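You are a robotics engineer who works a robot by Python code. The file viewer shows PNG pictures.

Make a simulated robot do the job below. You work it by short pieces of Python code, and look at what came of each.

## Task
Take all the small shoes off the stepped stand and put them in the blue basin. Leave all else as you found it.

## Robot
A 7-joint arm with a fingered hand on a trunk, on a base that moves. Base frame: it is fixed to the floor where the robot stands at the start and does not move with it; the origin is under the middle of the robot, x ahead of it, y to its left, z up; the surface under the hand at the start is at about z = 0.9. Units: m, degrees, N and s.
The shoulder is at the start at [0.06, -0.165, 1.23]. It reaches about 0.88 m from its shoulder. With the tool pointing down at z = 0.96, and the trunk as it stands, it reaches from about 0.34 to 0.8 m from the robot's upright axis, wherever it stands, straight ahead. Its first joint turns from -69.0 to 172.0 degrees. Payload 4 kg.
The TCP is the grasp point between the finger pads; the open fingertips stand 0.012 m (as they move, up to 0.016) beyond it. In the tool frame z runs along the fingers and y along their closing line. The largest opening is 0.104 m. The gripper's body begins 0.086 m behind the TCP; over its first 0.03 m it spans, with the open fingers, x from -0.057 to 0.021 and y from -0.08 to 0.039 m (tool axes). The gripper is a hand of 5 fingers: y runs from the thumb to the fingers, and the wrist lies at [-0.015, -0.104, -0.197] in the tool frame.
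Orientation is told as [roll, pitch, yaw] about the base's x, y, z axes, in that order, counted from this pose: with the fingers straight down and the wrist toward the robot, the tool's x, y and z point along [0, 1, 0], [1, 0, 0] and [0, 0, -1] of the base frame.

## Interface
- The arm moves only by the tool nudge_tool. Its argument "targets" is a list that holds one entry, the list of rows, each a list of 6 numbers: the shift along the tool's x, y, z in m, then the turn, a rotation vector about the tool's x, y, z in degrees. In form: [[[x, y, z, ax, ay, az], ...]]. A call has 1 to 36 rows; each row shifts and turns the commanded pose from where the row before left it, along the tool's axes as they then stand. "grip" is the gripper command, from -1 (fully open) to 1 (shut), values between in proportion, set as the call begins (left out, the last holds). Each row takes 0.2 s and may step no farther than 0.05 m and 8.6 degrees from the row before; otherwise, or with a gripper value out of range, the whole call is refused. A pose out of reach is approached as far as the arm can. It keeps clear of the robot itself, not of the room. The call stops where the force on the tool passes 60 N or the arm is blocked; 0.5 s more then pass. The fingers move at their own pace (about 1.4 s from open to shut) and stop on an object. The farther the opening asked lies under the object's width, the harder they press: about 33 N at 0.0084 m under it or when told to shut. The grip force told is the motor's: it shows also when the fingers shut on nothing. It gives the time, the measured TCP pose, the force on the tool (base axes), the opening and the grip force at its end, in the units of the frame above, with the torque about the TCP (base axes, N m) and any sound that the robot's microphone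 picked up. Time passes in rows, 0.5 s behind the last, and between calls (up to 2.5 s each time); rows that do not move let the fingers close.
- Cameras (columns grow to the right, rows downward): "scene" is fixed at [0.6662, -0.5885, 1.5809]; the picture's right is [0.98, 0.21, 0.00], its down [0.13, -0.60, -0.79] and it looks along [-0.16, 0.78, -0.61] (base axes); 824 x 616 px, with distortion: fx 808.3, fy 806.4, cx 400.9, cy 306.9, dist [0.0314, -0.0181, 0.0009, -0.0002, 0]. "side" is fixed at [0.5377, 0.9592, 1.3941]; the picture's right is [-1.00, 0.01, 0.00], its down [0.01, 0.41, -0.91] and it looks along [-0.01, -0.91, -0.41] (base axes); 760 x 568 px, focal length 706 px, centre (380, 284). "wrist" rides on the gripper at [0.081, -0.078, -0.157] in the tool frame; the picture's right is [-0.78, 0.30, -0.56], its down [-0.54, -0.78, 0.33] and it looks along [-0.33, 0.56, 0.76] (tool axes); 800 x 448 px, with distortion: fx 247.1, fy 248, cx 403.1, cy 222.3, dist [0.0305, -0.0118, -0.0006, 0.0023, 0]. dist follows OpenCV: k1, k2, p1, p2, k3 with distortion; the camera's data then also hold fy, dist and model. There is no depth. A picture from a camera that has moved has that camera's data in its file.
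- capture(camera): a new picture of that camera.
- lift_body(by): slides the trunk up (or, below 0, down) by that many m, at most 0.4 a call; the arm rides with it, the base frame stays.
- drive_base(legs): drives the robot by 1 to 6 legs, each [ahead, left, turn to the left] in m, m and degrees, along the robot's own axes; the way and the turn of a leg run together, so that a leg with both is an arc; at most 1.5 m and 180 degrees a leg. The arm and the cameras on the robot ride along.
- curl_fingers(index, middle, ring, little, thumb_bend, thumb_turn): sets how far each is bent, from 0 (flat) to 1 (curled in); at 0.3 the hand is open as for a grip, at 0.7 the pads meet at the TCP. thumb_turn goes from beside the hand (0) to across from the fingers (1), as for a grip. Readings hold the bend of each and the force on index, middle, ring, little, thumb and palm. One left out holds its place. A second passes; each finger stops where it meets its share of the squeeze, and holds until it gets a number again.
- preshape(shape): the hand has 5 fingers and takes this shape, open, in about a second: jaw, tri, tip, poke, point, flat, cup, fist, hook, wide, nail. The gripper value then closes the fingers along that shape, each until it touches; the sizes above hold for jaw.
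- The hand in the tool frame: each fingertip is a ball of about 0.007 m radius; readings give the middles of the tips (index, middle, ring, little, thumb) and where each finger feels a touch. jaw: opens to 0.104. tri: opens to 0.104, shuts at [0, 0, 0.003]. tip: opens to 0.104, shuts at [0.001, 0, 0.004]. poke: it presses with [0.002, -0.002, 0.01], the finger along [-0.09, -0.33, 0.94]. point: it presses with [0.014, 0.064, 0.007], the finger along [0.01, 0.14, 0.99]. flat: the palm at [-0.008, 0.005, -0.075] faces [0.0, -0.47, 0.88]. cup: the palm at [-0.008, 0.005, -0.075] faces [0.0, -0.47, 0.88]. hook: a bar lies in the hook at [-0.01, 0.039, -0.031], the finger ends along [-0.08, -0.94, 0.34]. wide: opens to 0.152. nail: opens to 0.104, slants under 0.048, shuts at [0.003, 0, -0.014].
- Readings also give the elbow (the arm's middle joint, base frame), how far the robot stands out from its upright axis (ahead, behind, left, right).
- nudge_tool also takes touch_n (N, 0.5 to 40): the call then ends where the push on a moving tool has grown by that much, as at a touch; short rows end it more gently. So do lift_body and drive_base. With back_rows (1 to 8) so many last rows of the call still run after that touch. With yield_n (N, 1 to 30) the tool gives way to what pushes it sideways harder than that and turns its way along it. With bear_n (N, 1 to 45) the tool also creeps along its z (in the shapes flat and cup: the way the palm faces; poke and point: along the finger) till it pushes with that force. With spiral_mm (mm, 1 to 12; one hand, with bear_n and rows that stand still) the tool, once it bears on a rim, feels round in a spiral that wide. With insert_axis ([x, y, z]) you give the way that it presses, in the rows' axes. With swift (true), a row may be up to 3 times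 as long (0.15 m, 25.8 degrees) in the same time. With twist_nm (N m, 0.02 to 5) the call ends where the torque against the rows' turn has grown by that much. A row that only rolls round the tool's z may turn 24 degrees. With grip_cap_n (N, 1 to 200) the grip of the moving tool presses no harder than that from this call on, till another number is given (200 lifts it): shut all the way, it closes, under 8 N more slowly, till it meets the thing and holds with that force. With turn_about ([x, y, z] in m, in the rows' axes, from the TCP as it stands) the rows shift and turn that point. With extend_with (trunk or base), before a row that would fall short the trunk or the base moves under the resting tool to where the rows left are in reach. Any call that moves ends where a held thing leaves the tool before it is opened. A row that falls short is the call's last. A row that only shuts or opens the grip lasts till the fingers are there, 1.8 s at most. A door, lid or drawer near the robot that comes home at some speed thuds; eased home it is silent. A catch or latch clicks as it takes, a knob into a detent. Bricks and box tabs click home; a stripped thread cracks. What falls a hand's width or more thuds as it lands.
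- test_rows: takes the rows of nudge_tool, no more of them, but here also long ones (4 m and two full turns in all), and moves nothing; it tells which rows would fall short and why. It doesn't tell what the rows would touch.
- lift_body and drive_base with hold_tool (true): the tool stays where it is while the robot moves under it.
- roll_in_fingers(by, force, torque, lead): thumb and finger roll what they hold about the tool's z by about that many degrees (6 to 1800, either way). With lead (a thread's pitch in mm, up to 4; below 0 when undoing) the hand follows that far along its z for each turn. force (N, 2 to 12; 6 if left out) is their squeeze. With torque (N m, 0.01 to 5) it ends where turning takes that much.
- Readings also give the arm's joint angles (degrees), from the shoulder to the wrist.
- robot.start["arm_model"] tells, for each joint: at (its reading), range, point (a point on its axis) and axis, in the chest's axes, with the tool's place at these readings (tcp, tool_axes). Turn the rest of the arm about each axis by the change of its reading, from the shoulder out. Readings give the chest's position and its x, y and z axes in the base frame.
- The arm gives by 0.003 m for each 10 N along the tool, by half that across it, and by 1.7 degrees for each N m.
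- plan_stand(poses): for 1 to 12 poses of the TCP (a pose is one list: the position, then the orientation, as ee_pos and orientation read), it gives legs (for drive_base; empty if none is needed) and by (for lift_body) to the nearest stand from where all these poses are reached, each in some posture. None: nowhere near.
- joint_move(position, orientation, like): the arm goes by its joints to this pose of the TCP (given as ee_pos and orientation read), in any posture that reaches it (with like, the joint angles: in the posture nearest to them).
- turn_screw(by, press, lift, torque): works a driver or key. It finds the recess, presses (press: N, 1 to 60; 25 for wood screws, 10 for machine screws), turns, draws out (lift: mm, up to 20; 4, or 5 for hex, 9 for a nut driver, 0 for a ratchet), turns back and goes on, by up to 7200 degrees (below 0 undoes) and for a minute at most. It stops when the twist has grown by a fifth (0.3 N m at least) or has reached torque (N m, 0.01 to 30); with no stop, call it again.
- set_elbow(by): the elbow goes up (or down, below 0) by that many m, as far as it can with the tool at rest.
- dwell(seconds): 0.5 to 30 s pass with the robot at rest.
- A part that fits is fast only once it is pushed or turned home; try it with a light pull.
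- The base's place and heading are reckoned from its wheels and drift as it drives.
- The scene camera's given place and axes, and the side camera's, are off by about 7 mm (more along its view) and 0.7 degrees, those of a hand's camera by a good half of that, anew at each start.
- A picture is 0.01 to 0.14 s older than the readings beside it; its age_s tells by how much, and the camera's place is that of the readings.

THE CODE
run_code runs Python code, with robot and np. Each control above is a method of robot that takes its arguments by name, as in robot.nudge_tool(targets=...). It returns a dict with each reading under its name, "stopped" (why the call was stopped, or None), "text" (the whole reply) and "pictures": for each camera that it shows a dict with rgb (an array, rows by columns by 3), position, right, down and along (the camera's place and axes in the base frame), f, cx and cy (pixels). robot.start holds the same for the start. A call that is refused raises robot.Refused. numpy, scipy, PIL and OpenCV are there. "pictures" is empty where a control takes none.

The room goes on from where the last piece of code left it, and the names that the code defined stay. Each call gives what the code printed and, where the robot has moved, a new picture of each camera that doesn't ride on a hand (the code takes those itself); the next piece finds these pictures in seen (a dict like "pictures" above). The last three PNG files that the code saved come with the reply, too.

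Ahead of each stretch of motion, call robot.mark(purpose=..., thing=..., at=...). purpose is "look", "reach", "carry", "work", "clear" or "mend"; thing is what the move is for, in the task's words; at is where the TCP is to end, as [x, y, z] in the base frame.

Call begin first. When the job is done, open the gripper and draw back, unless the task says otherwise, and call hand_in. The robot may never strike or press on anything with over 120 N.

Request:
begin()

```text
The code runs in /workdir/runs/start0.
t: 0.0
ee_pos: [0.4031, -0.0298, 1.1576]
orientation: [0.0, 0.1, 0.0]
wrist_force: [0.4, 1.0, 0.0]
wrist_torque: [-0.01, 0.01, -0.01]
grip_width: 0.1039
grasp_force: 0.1
shape: jaw
bend: [0.3, 0.3, 0.3, 0.3, 0.3, 0.97]
finger forces: [0.0, 0.0, 0.0, 0.0, 0.0, 0.1]
fingertips: [[0.0067, 0.0577, 0.0028], [-0.0104, 0.0597, 0.004], [-0.0279, 0.0592, -0.0008], [-0.0434, 0.0572, -0.0189], [-0.0004, -0.0598, 0.002]]
joint angles: [89.3, 32.7, -60.7, 134.0, 70.5, -115.4, 88.7]
elbow: [0.3562, -0.3327, 1.2344]
trunk travel left (down, up): [-0.725, 0.185]
robot x, y, heading: [0.0013, 0.0003, -0.0]
stands out: [0.48, 0.24, 0.24, 0.411]
chest position: [0.0035, -0.0017, 1.2302]
chest axes: [[1.0, 0.0, -0.0024], [0.0, 1.0, 0.002], [0.0024, -0.002, 1.0]]
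at 0 s; pictures: scene, side
```

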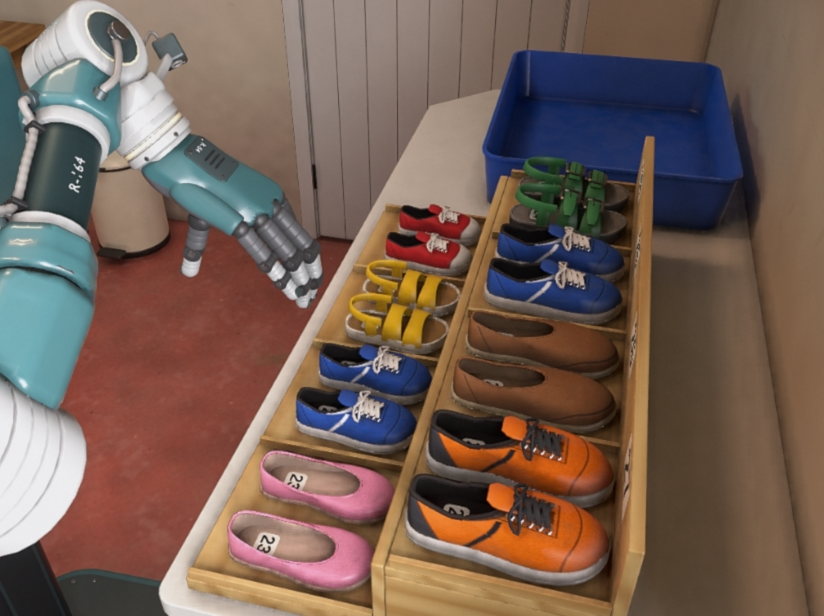

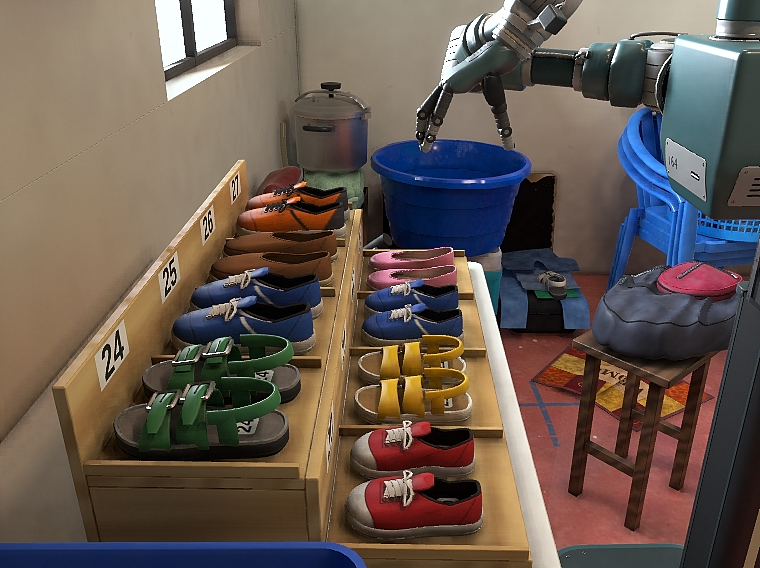

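```python
from PIL import Image
import cv2, os
print(robot.start.keys())
print(robot.start['arm_model'])
P=robot.start['pictures']
for k,v in P.items():
    print(k,{a:b for a,b in v.items() if a!='rgb'})
w=robot.capture(camera='wrist')
print(w['text'])
wp=w['pictures']['wrist']
print({a:b for a,b in wp.items() if a!='rgb'})
def up(rgb,name,box=None,s=2):
    im=Image.fromarray(rgb)
    if box: im=im.crop(box)
    im=im.resize((int(im.width*s),int(im.height*s)),Image.LANCZOS); im.save(name)
up(P['scene']['rgb'],'scene.png',s=2)
up(P['side']['rgb'],'side.png',s=2)
up(wp['rgb'],'wrist.png',s=2)
print(os.getcwd(), os.listdir('.'))
```

```text
dict_keys(['stopped', 'text', 't', 'ee_pos', 'orientation', 'wrist_force', 'wrist_torque', 'grip_width', 'grasp_force', 'shape', 'bend', 'finger forces', 'fingertips', 'joint angles', 'elbow', 'trunk travel left (down, up)', 'robot x, y, heading', 'stands out', 'chest position', 'chest axes', 'pictures', 'arm_model'])
{'at': [89.34, 32.7, -60.69, 134.03, 70.5, -115.44, 88.65], 'range': [[-66.0, 170.0], [-23.0, 147.0], [-147.0, 147.0], [2.0, 144.0], [-164.0, 164.0], [-115.0, 115.0], [-172.0, 172.0]], 'point': [[0.0571, -0.0926, 0.0002], [0.0571, -0.1626, 0.0004], [0.1429, -0.2177, -0.0003], [0.3527, -0.3316, 0.0078], [0.3465, -0.2366, 0.0505], [0.2937, -0.0399, 0.1272], [0.3269, -0.0401, 0.0834]], 'axis': [[0.0, -1.0, 0.002], [-0.0092, -0.002, -1.0], [0.8414, -0.5403, -0.0066], [-0.2565, -0.4103, 0.8751], [-0.243, 0.9037, 0.3524], [0.7962, -0.0217, 0.6046], [0.6047, -0.0021, -0.7964]], 'slides': [False, False, False, False, False, False, False], 'tcp': [0.3988, -0.0255, -0.0697], 'tool_axes': [[-0.0001, 1.0, -0.0028], [1.0, 0.0001, 0.0037], [0.0037, -0.0028, -1.0]]}
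scene {'position': array([ 0.6662, -0.5885,  1.5809]), 'right': array([0.9784, 0.2066, 0.    ]), 'down': array([ 0.126 , -0.5966, -0.7926]), 'along': array([-0.1637,  0.7755, -0.6097]), 'f': 808.3, 'cx': 400.9, 'cy': 306.9, 'fy': 806.4, 'dist': array([ 0.0314, -0.0181,  0.0009, -0.0002,  0.    ]), 'model': 'radial', 'age_s': 0.091}
wrist {'position': array([0.3276, 0.0526, 1.3159]), 'right': array([ 0.2969, -0.7771,  0.5549]), 'down': array([-0.7766, -0.5347, -0.3332]), 'along': array([ 0.5555, -0.332 , -0.7623]), 'f': 247.1, 'cx': 403.1, 'cy': 222.3, 'fy': 248.0, 'dist': array([ 0.0305, -0.0118, -0.0006,  0.0023,  0.    ]), 'model': 'radial', 'age_s': 0.094}
side {'position': array([0.5377, 0.9592, 1.3941]), 'right': array([-0.9999,  0.0137,  0.    ]), 'down': array([ 0.0056,  0.4093, -0.9124]), 'along': array([-0.0125, -0.9123, -0.4094]), 'f': 706.5, 'cx': 380.0, 'cy': 284.0, 'age_s': 0.07}
taken
{'position': array([0.3276, 0.0526, 1.3159]), 'right': array([ 0.2969, -0.7771,  0.5549]), 'down': array([-0.7766, -0.5347, -0.3332]), 'along': array([ 0.5555, -0.332 , -0.7623]), 'f': 247.1, 'cx': 403.1, 'cy': 222.3, 'fy': 248.0, 'dist': array([ 0.0305, -0.0118, -0.0006,  0.0023,  0.    ]), 'model': 'radial', 'age_s': 0.094}
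/workdir/runs/start0 ['now.json', 'wrist.png', '.link', '.new', '.mark', 'scene.png', '.shown', 'printed.txt', 'pics', 'side.png']
at 0 s; pictures: scene.png, side.png, wrist.png
```

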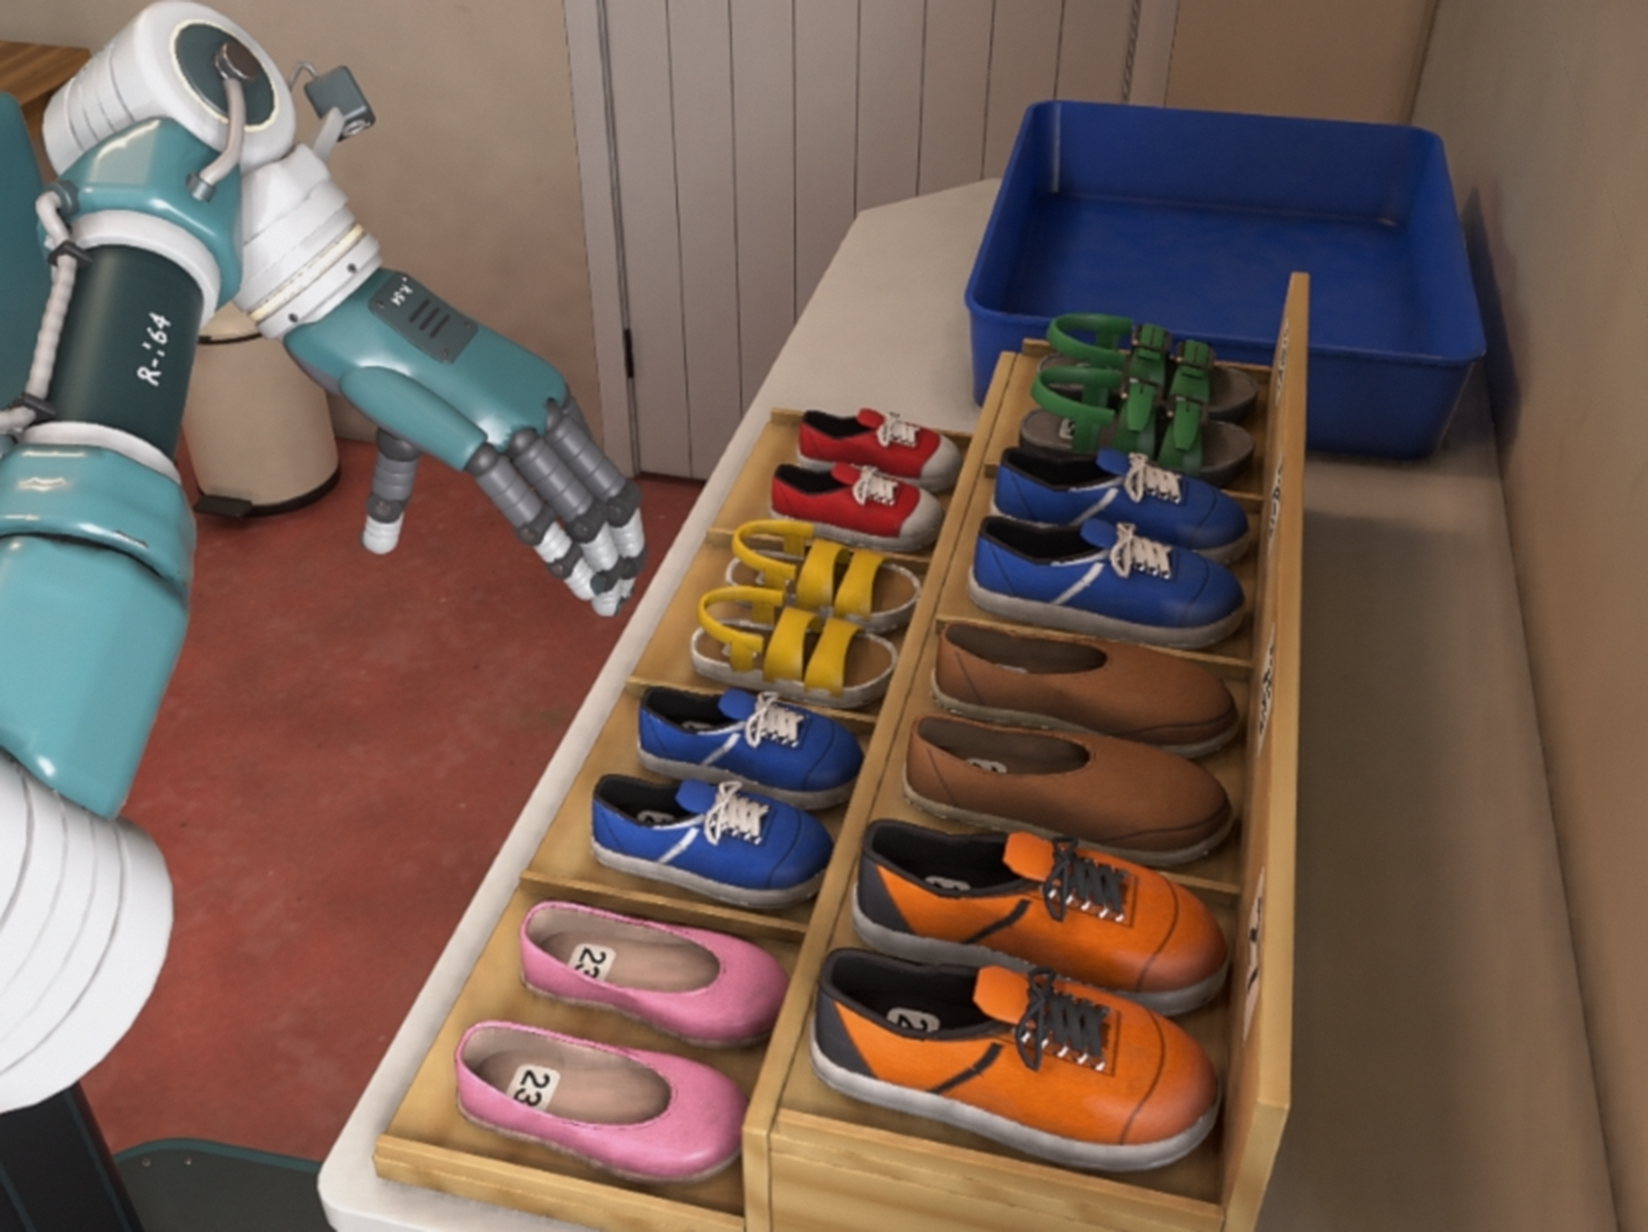

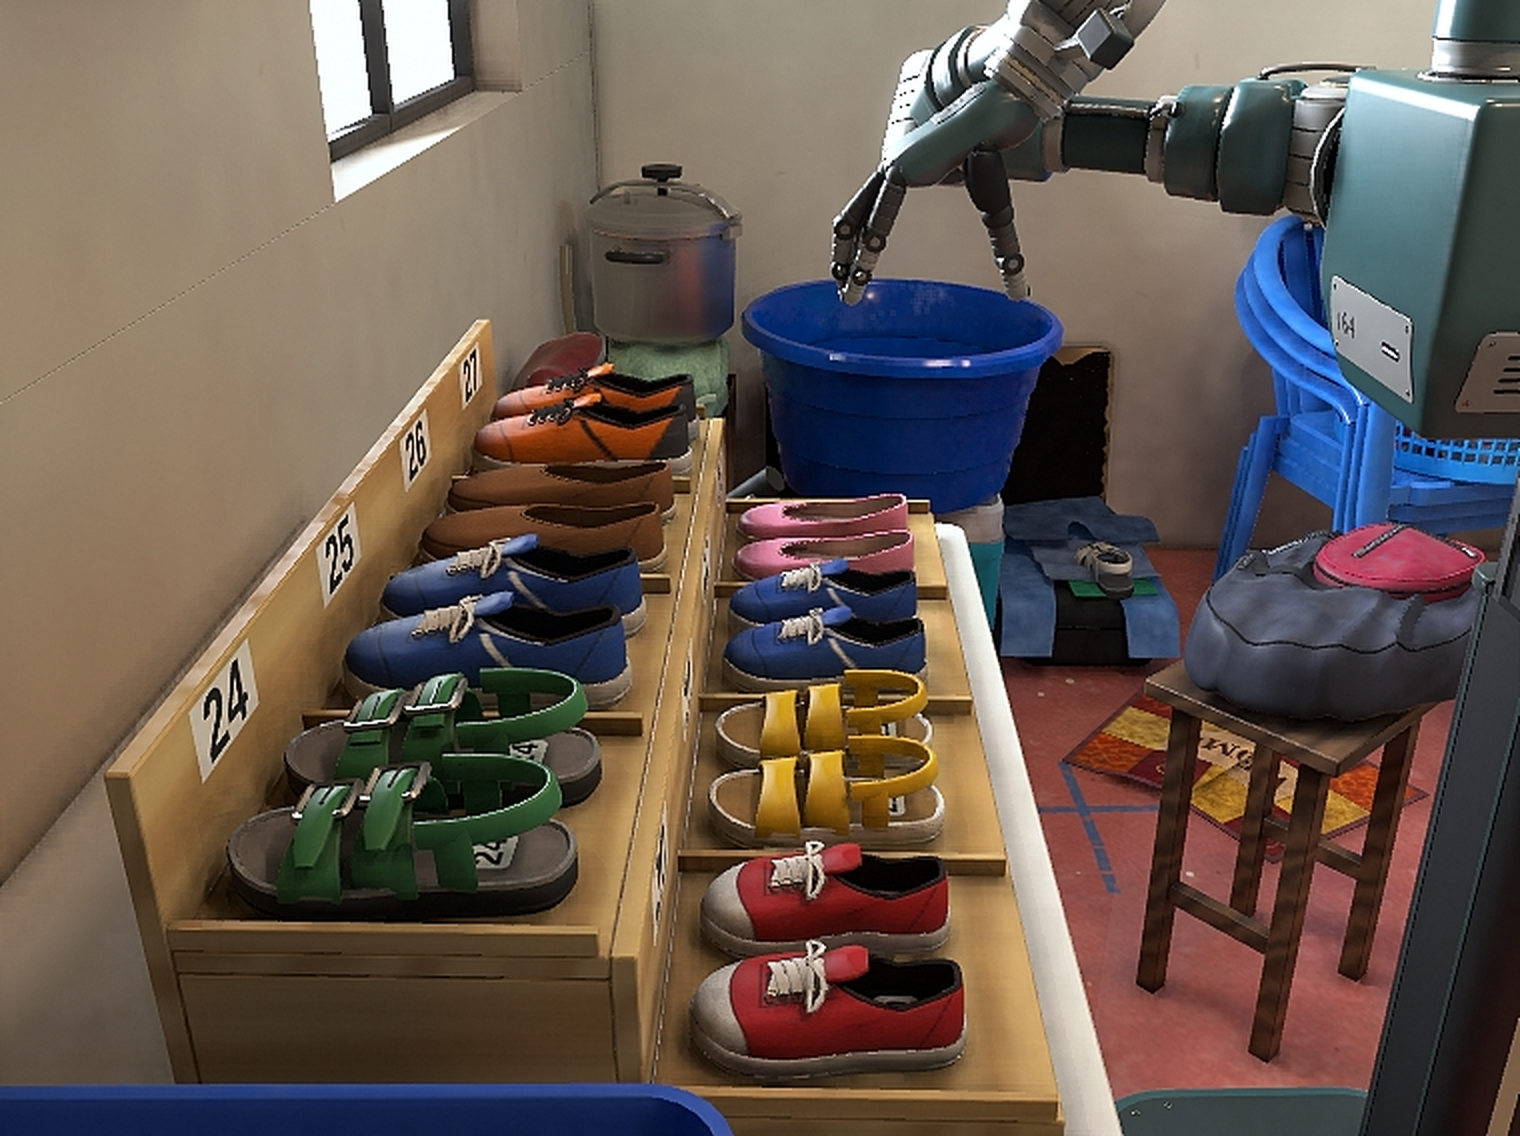

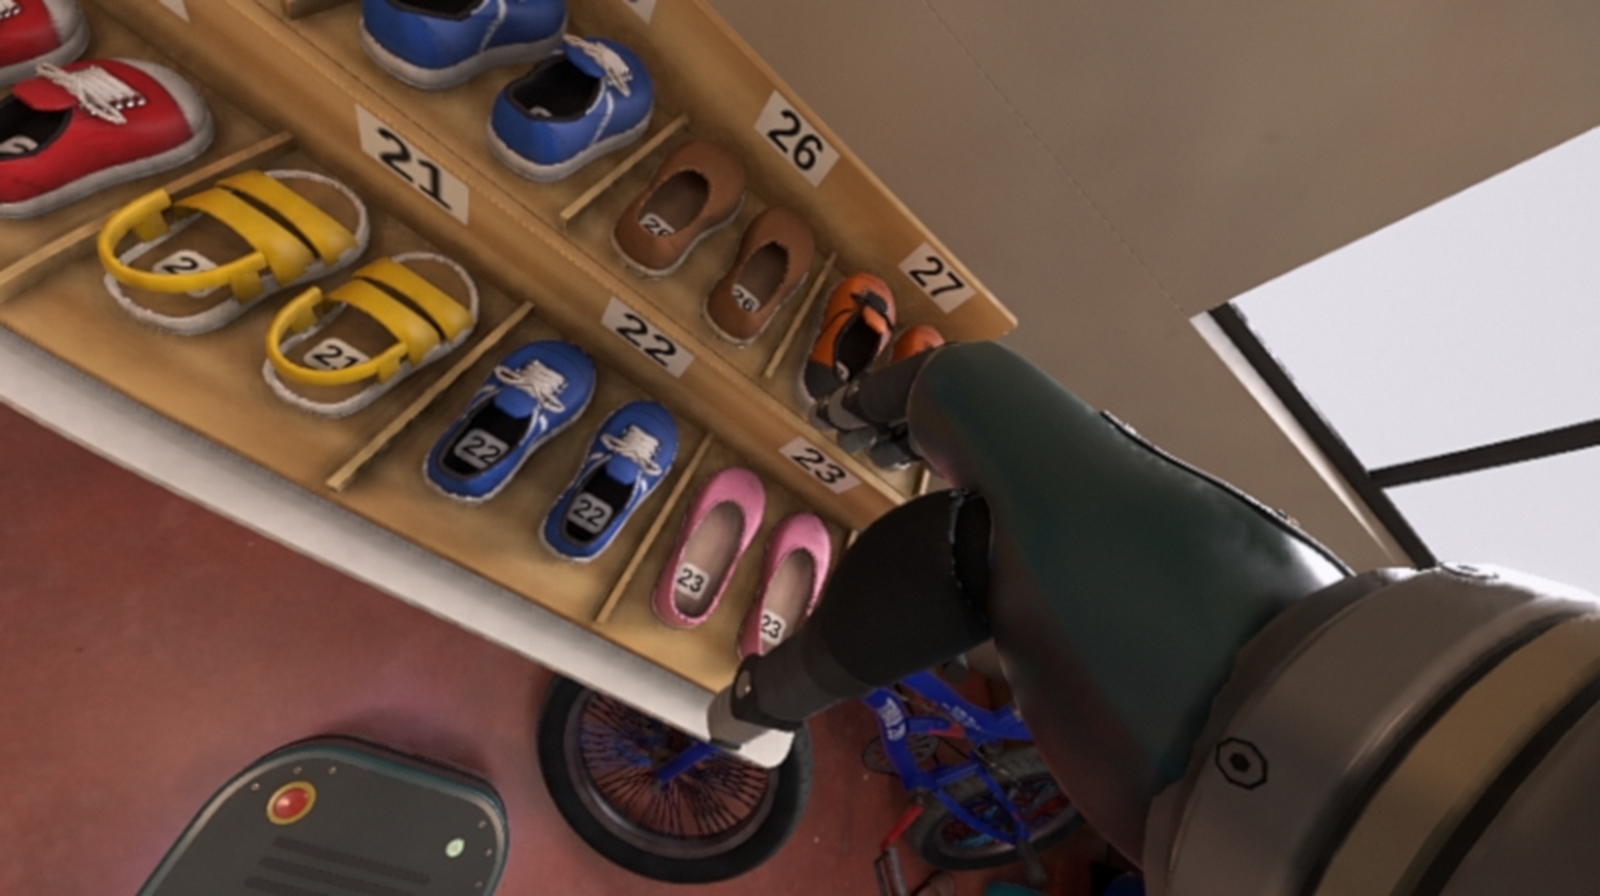

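```python
from scipy.spatial.transform import Rotation as Rot
def Kd(c):
    K=np.array([[c['f'],0,c['cx']],[0,c.get('fy',c['f']),c['cy']],[0,0,1.]]); d=np.array(c.get('dist',np.zeros(5)),float); return K,d
def Rc(c): return np.array([c['right'],c['down'],c['along']],float)
def ray(c,uv):
    K,d=Kd(c); n=cv2.undistortPoints(np.array([[uv]],float),K,d)[0,0]
    v=Rc(c).T@np.array([n[0],n[1],1]); return np.array(c['position'],float),v/np.linalg.norm(v)
def proj(c,p):
    K,d=Kd(c); p=np.atleast_2d(np.array(p,float)); q=(p-c['position'])@Rc(c).T
    return cv2.projectPoints(q,np.zeros(3),np.zeros(3),K,d)[0][:,0]
def tri(*obs):
    A=np.zeros((3,3));b=np.zeros(3);rs=[ray(c,uv) for c,uv in obs]
    for o,v in rs:
        M=np.eye(3)-np.outer(v,v);A+=M;b+=M@o
    p=np.linalg.solve(A,b)
    return p,[np.linalg.norm(np.cross(p-o,v)) for o,v in rs]
def onz(c,uv,z):
    o,v=ray(c,uv); return o+v*(z-o[2])/v[2]
S0,D0,W0=P['scene'],P['side'],wp
h=lambda u,v:((u-0.5)/2,(v-0.5)/2)
np.set_printoptions(precision=4,suppress=True,linewidth=150)
pts={'board top -y front':[(S0,h(1257,1103)),(D0,h(491,322))],
'board top +y front':[(S0,h(1292,273)),(D0,h(130,776))],
'low div -y':[(S0,h(385,1135)),(D0,h(930,500))],
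'low div +y':[(S0,h(772,408)),(D0,h(1060,1102))],
'low div 20/21':[(S0,h(708,531)),(D0,h(1005,858))],
'low div 21/22':[(S0,h(628,680)),(D0,h(970,697)),(W0,h(332,482))],
'low div 22/23':[(S0,h(523,874)),(D0,h(947,587)),(W0,h(598,618))],
'up div 25/26':[(S0,h(937,620)),(D0,h(670,577)),(W0,h(562,213))],
'up div 24/25':[(S0,h(986,463)),(D0,h(642,715))],
'up div +y':[(S0,h(1024,340)),(D0,h(598,932))],
'thumb':[(S0,h(379,540)),(D0,h(1017,290))],
'index':[(S0,h(625,590)),(D0,h(853,294))],
}
for k,o in pts.items(): print(k,*tri(*o))
def Rtool(ori):
    return Rot.from_euler('xyz',ori,degrees=True).as_matrix()@np.array([[0,1,0],[1,0,0],[0,0,-1.]]).T
s=robot.start
tips=np.array(s['ee_pos'])+np.array(s['fingertips'])@Rtool(s['orientation']).T
print(tips); print(proj(S0,tips)*2+.5); print(proj(D0,tips)*2+.5); print(proj(W0,tips)*2+.5)
```

```text
board top -y front [ 0.7498 -0.2155  1.0963] [np.float64(0.0009931175188780594), np.float64(0.0009931175188782183)]
board top +y front [0.7818 0.4788 1.0904] [np.float64(0.0009706448193786207), np.float64(0.0009706448193785241)]
low div -y [ 0.3802 -0.1926  0.9392] [np.float64(0.0073307822621700115), np.float64(0.007330782262170026)]
low div +y [0.407  0.4978 0.9313] [np.float64(0.005573566321972591), np.float64(0.005573566321972383)]
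low div 20/21 [0.4006 0.321  0.9314] [np.float64(0.0056671204760707465), np.float64(0.005667120476070674)]
low div 21/22 [0.3927 0.1541 0.9345] [np.float64(0.008132035713099015), np.float64(0.005730832816433341), np.float64(0.0053013066484730725)]
low div 22/23 [ 0.3851 -0.0171  0.9337] [np.float64(0.007045637154294353), np.float64(0.006401478317012201), np.float64(0.004516000955940005)]
up div 25/26 [0.5867 0.1469 1.0191] [np.float64(0.00733657717881753), np.float64(0.005356116769351696), np.float64(0.005770806868303198)]
up div 24/25 [0.5949 0.3098 1.0182] [np.float64(0.0035961088175969465), np.float64(0.0035961088175971503)]
up div +y [0.6021 0.4857 1.0169] [np.float64(0.003505146286657583), np.float64(0.003505146286657585)]
thumb [ 0.3468 -0.0341  1.1603] [np.float64(0.005976855118839617), np.float64(0.005976855118839595)]
index [ 0.4644 -0.0437  1.1562] [np.float64(0.007269061865022945), np.float64(0.007269061865022971)]
[[ 0.4608 -0.0231  1.1547]
 [ 0.4628 -0.0402  1.1535]
 [ 0.4623 -0.0577  1.1583]
 [ 0.4603 -0.0732  1.1764]
 [ 0.3433 -0.0302  1.1557]]
[[616.3442 558.347 ]
 [609.4642 582.9417]
 [595.5133 597.3044]
 [576.3772 584.0415]
 [366.0711 534.6609]]
[[ 850.5796  307.1534]
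 [ 846.0294  303.0761]
 [ 845.208   290.789 ]
 [ 847.0578  261.288 ]
 [1015.3341  302.8024]]
[[826.5711 424.425 ]
 [854.3682 442.3798]
 [888.4909 459.8539]
 [940.3652 469.0069]
 [744.5332 714.6184]]
at 0 s; pictures: none, as the robot has not moved
```

```python
from PIL import ImageDraw
def zoom(c,box,s,name,marks=None,step=10):
    rgb=c['rgb'] if isinstance(c,dict) else c
    im=Image.fromarray(rgb).crop(box); im=im.resize((int(im.width*s),int(im.height*s)),Image.BICUBIC)
    d=ImageDraw.Draw(im)
    for x in range((box[0]//step+1)*step,box[2],step):
        X=(x+.5-box[0])*s; d.line([(X,0),(X,6)],fill=(255,255,0)); 
        if x%(2*step)==0: d.text((X-8,7),str(x),fill=(255,255,0))
    for y in range((box[1]//step+1)*step,box[3],step):
        Y=(y+.5-box[1])*s; d.line([(0,Y),(6,Y)],fill=(255,255,0)); 
        if y%(2*step)==0: d.text((8,Y-5),str(y),fill=(255,255,0))
    if marks is not None:
        for u,v in marks:
            X=(u+.5-box[0])*s;Y=(v+.5-box[1])*s
            d.ellipse([X-3,Y-3,X+3,Y+3],outline=(0,255,0))
    if name: im.save(name)
    return im
zoom(S0,(160,180,500,616),3.5,'a.png',proj(S0,tips))
zoom(S0,(380,120,680,616),3,'b.png')
zoom(D0,(280,100,580,568),3,'c.png',proj(D0,tips))
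```

```text
at 0 s; pictures: a.png, b.png, c.png
```

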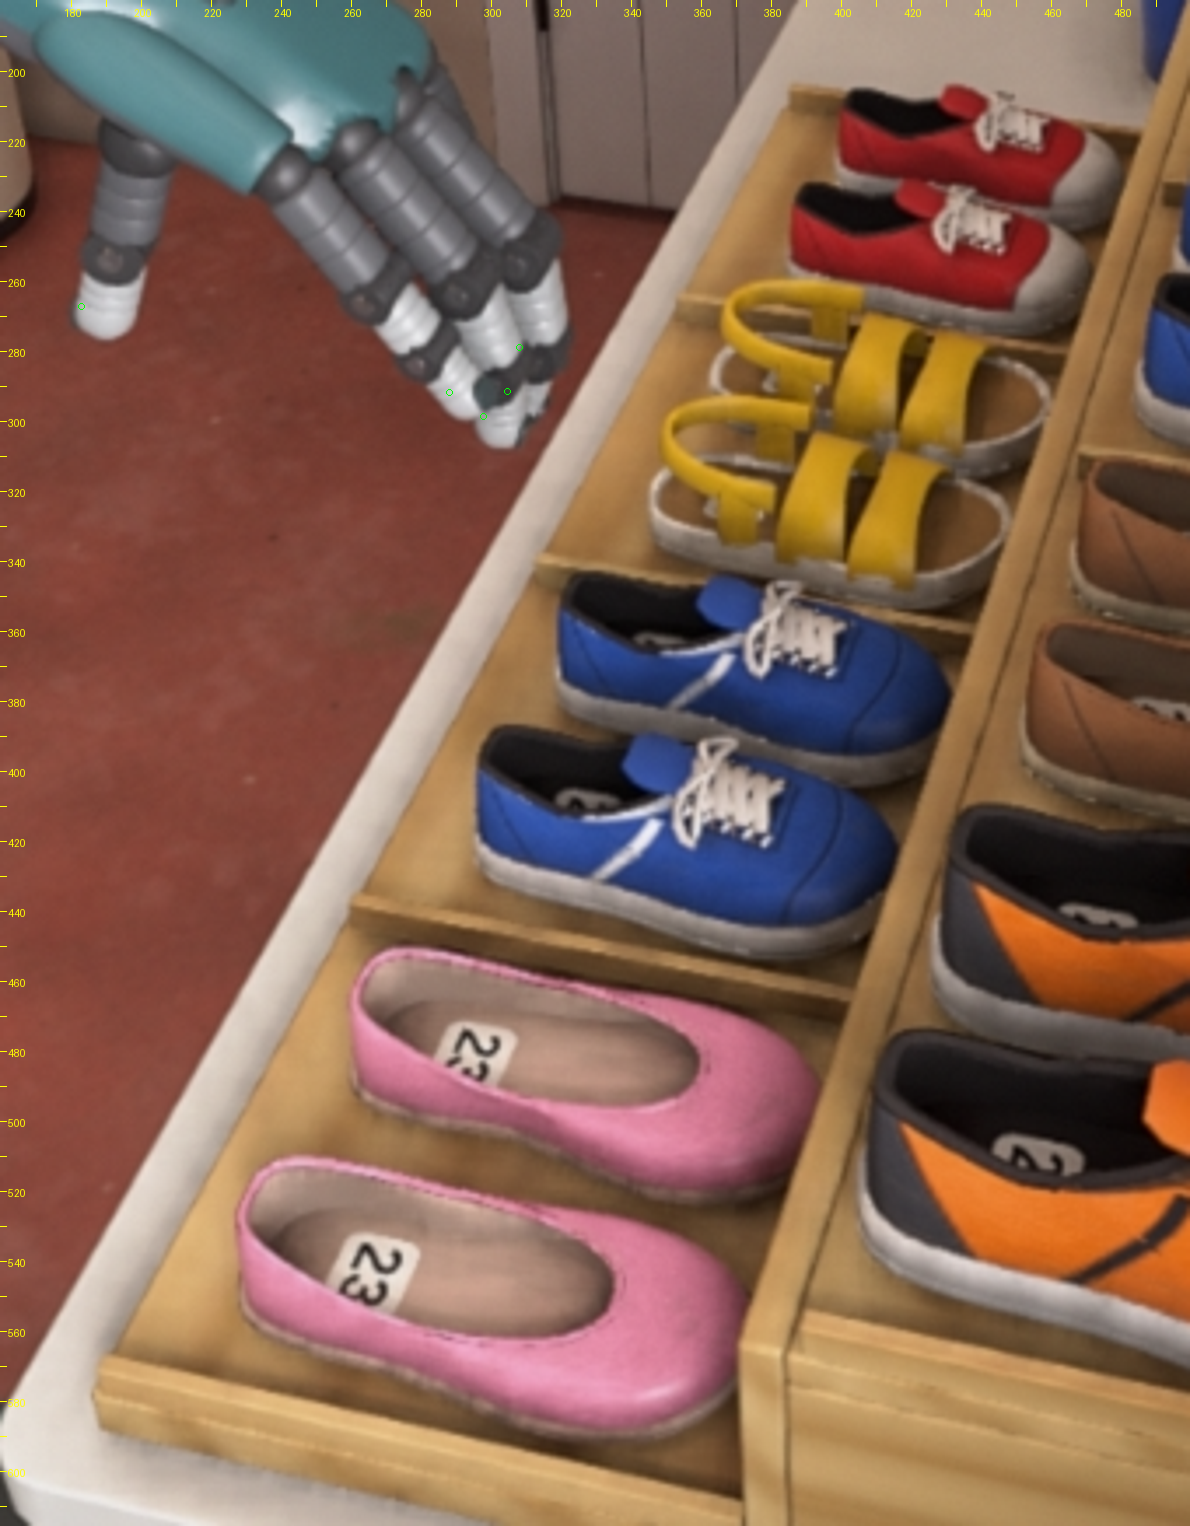

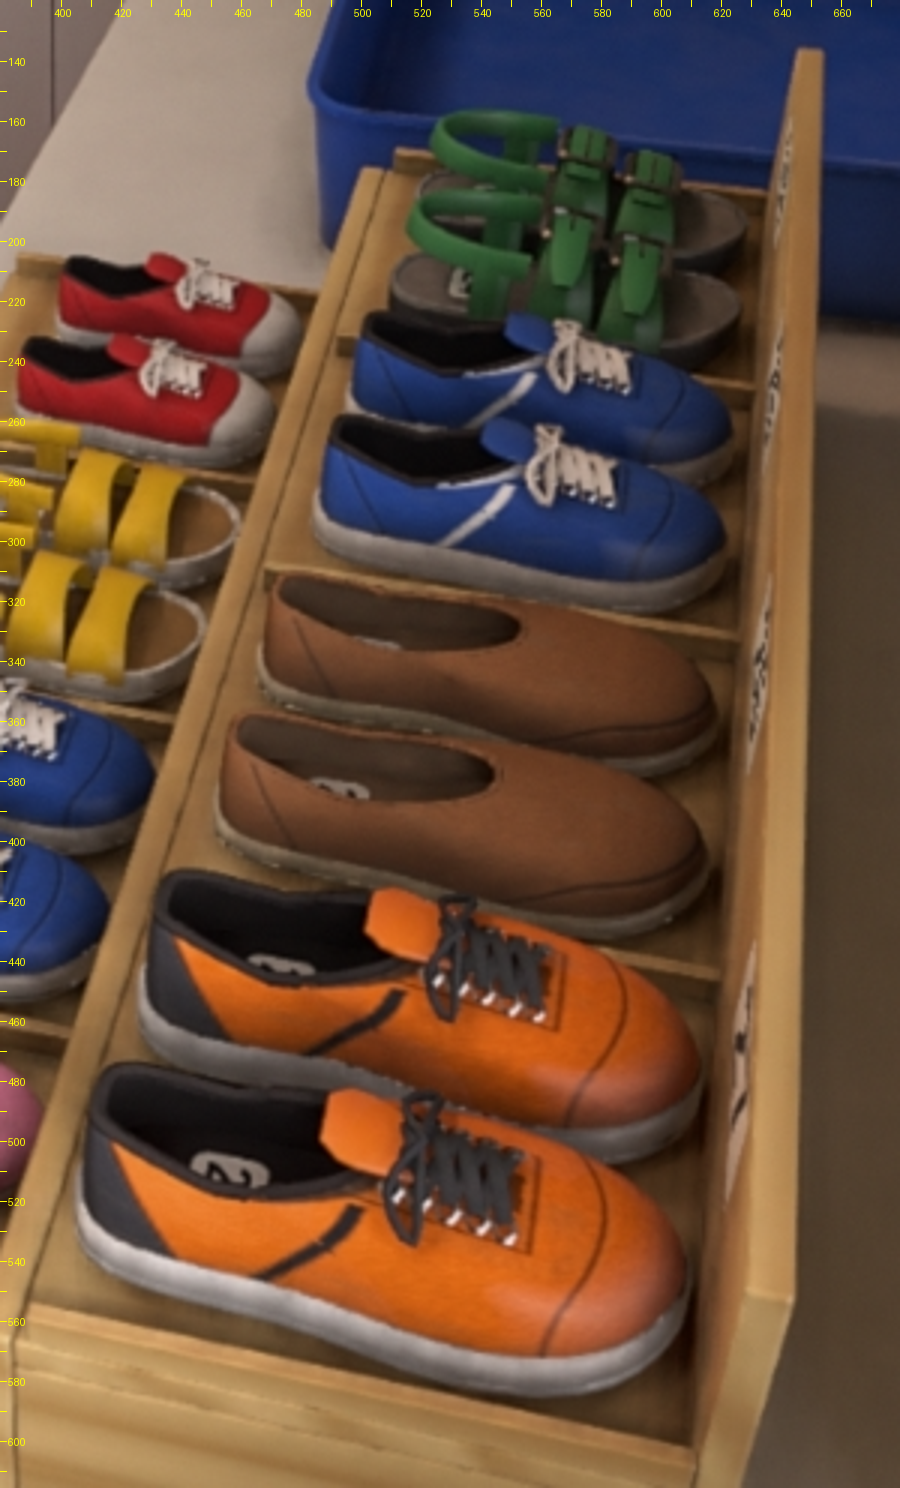

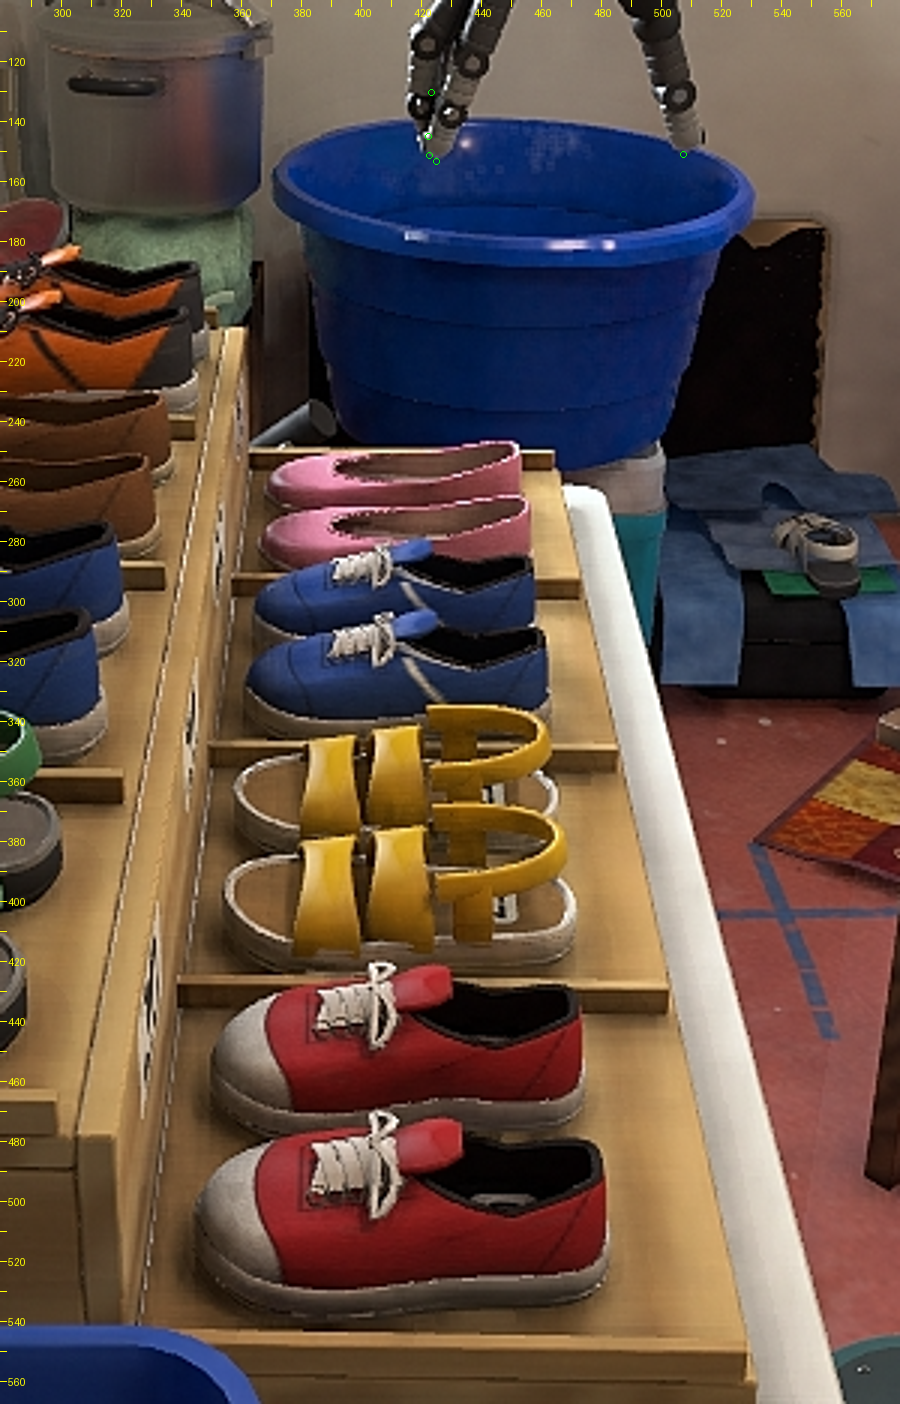

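```python
zoom(W0,(0,0,300,260),4,'a.png')
zoom(W0,(260,20,530,400),4,'b.png',proj(W0,tips))
zoom(S0,(400,30,790,260),4,'c.png')
```

```text
at 0 s; pictures: a.png, b.png, c.png
```

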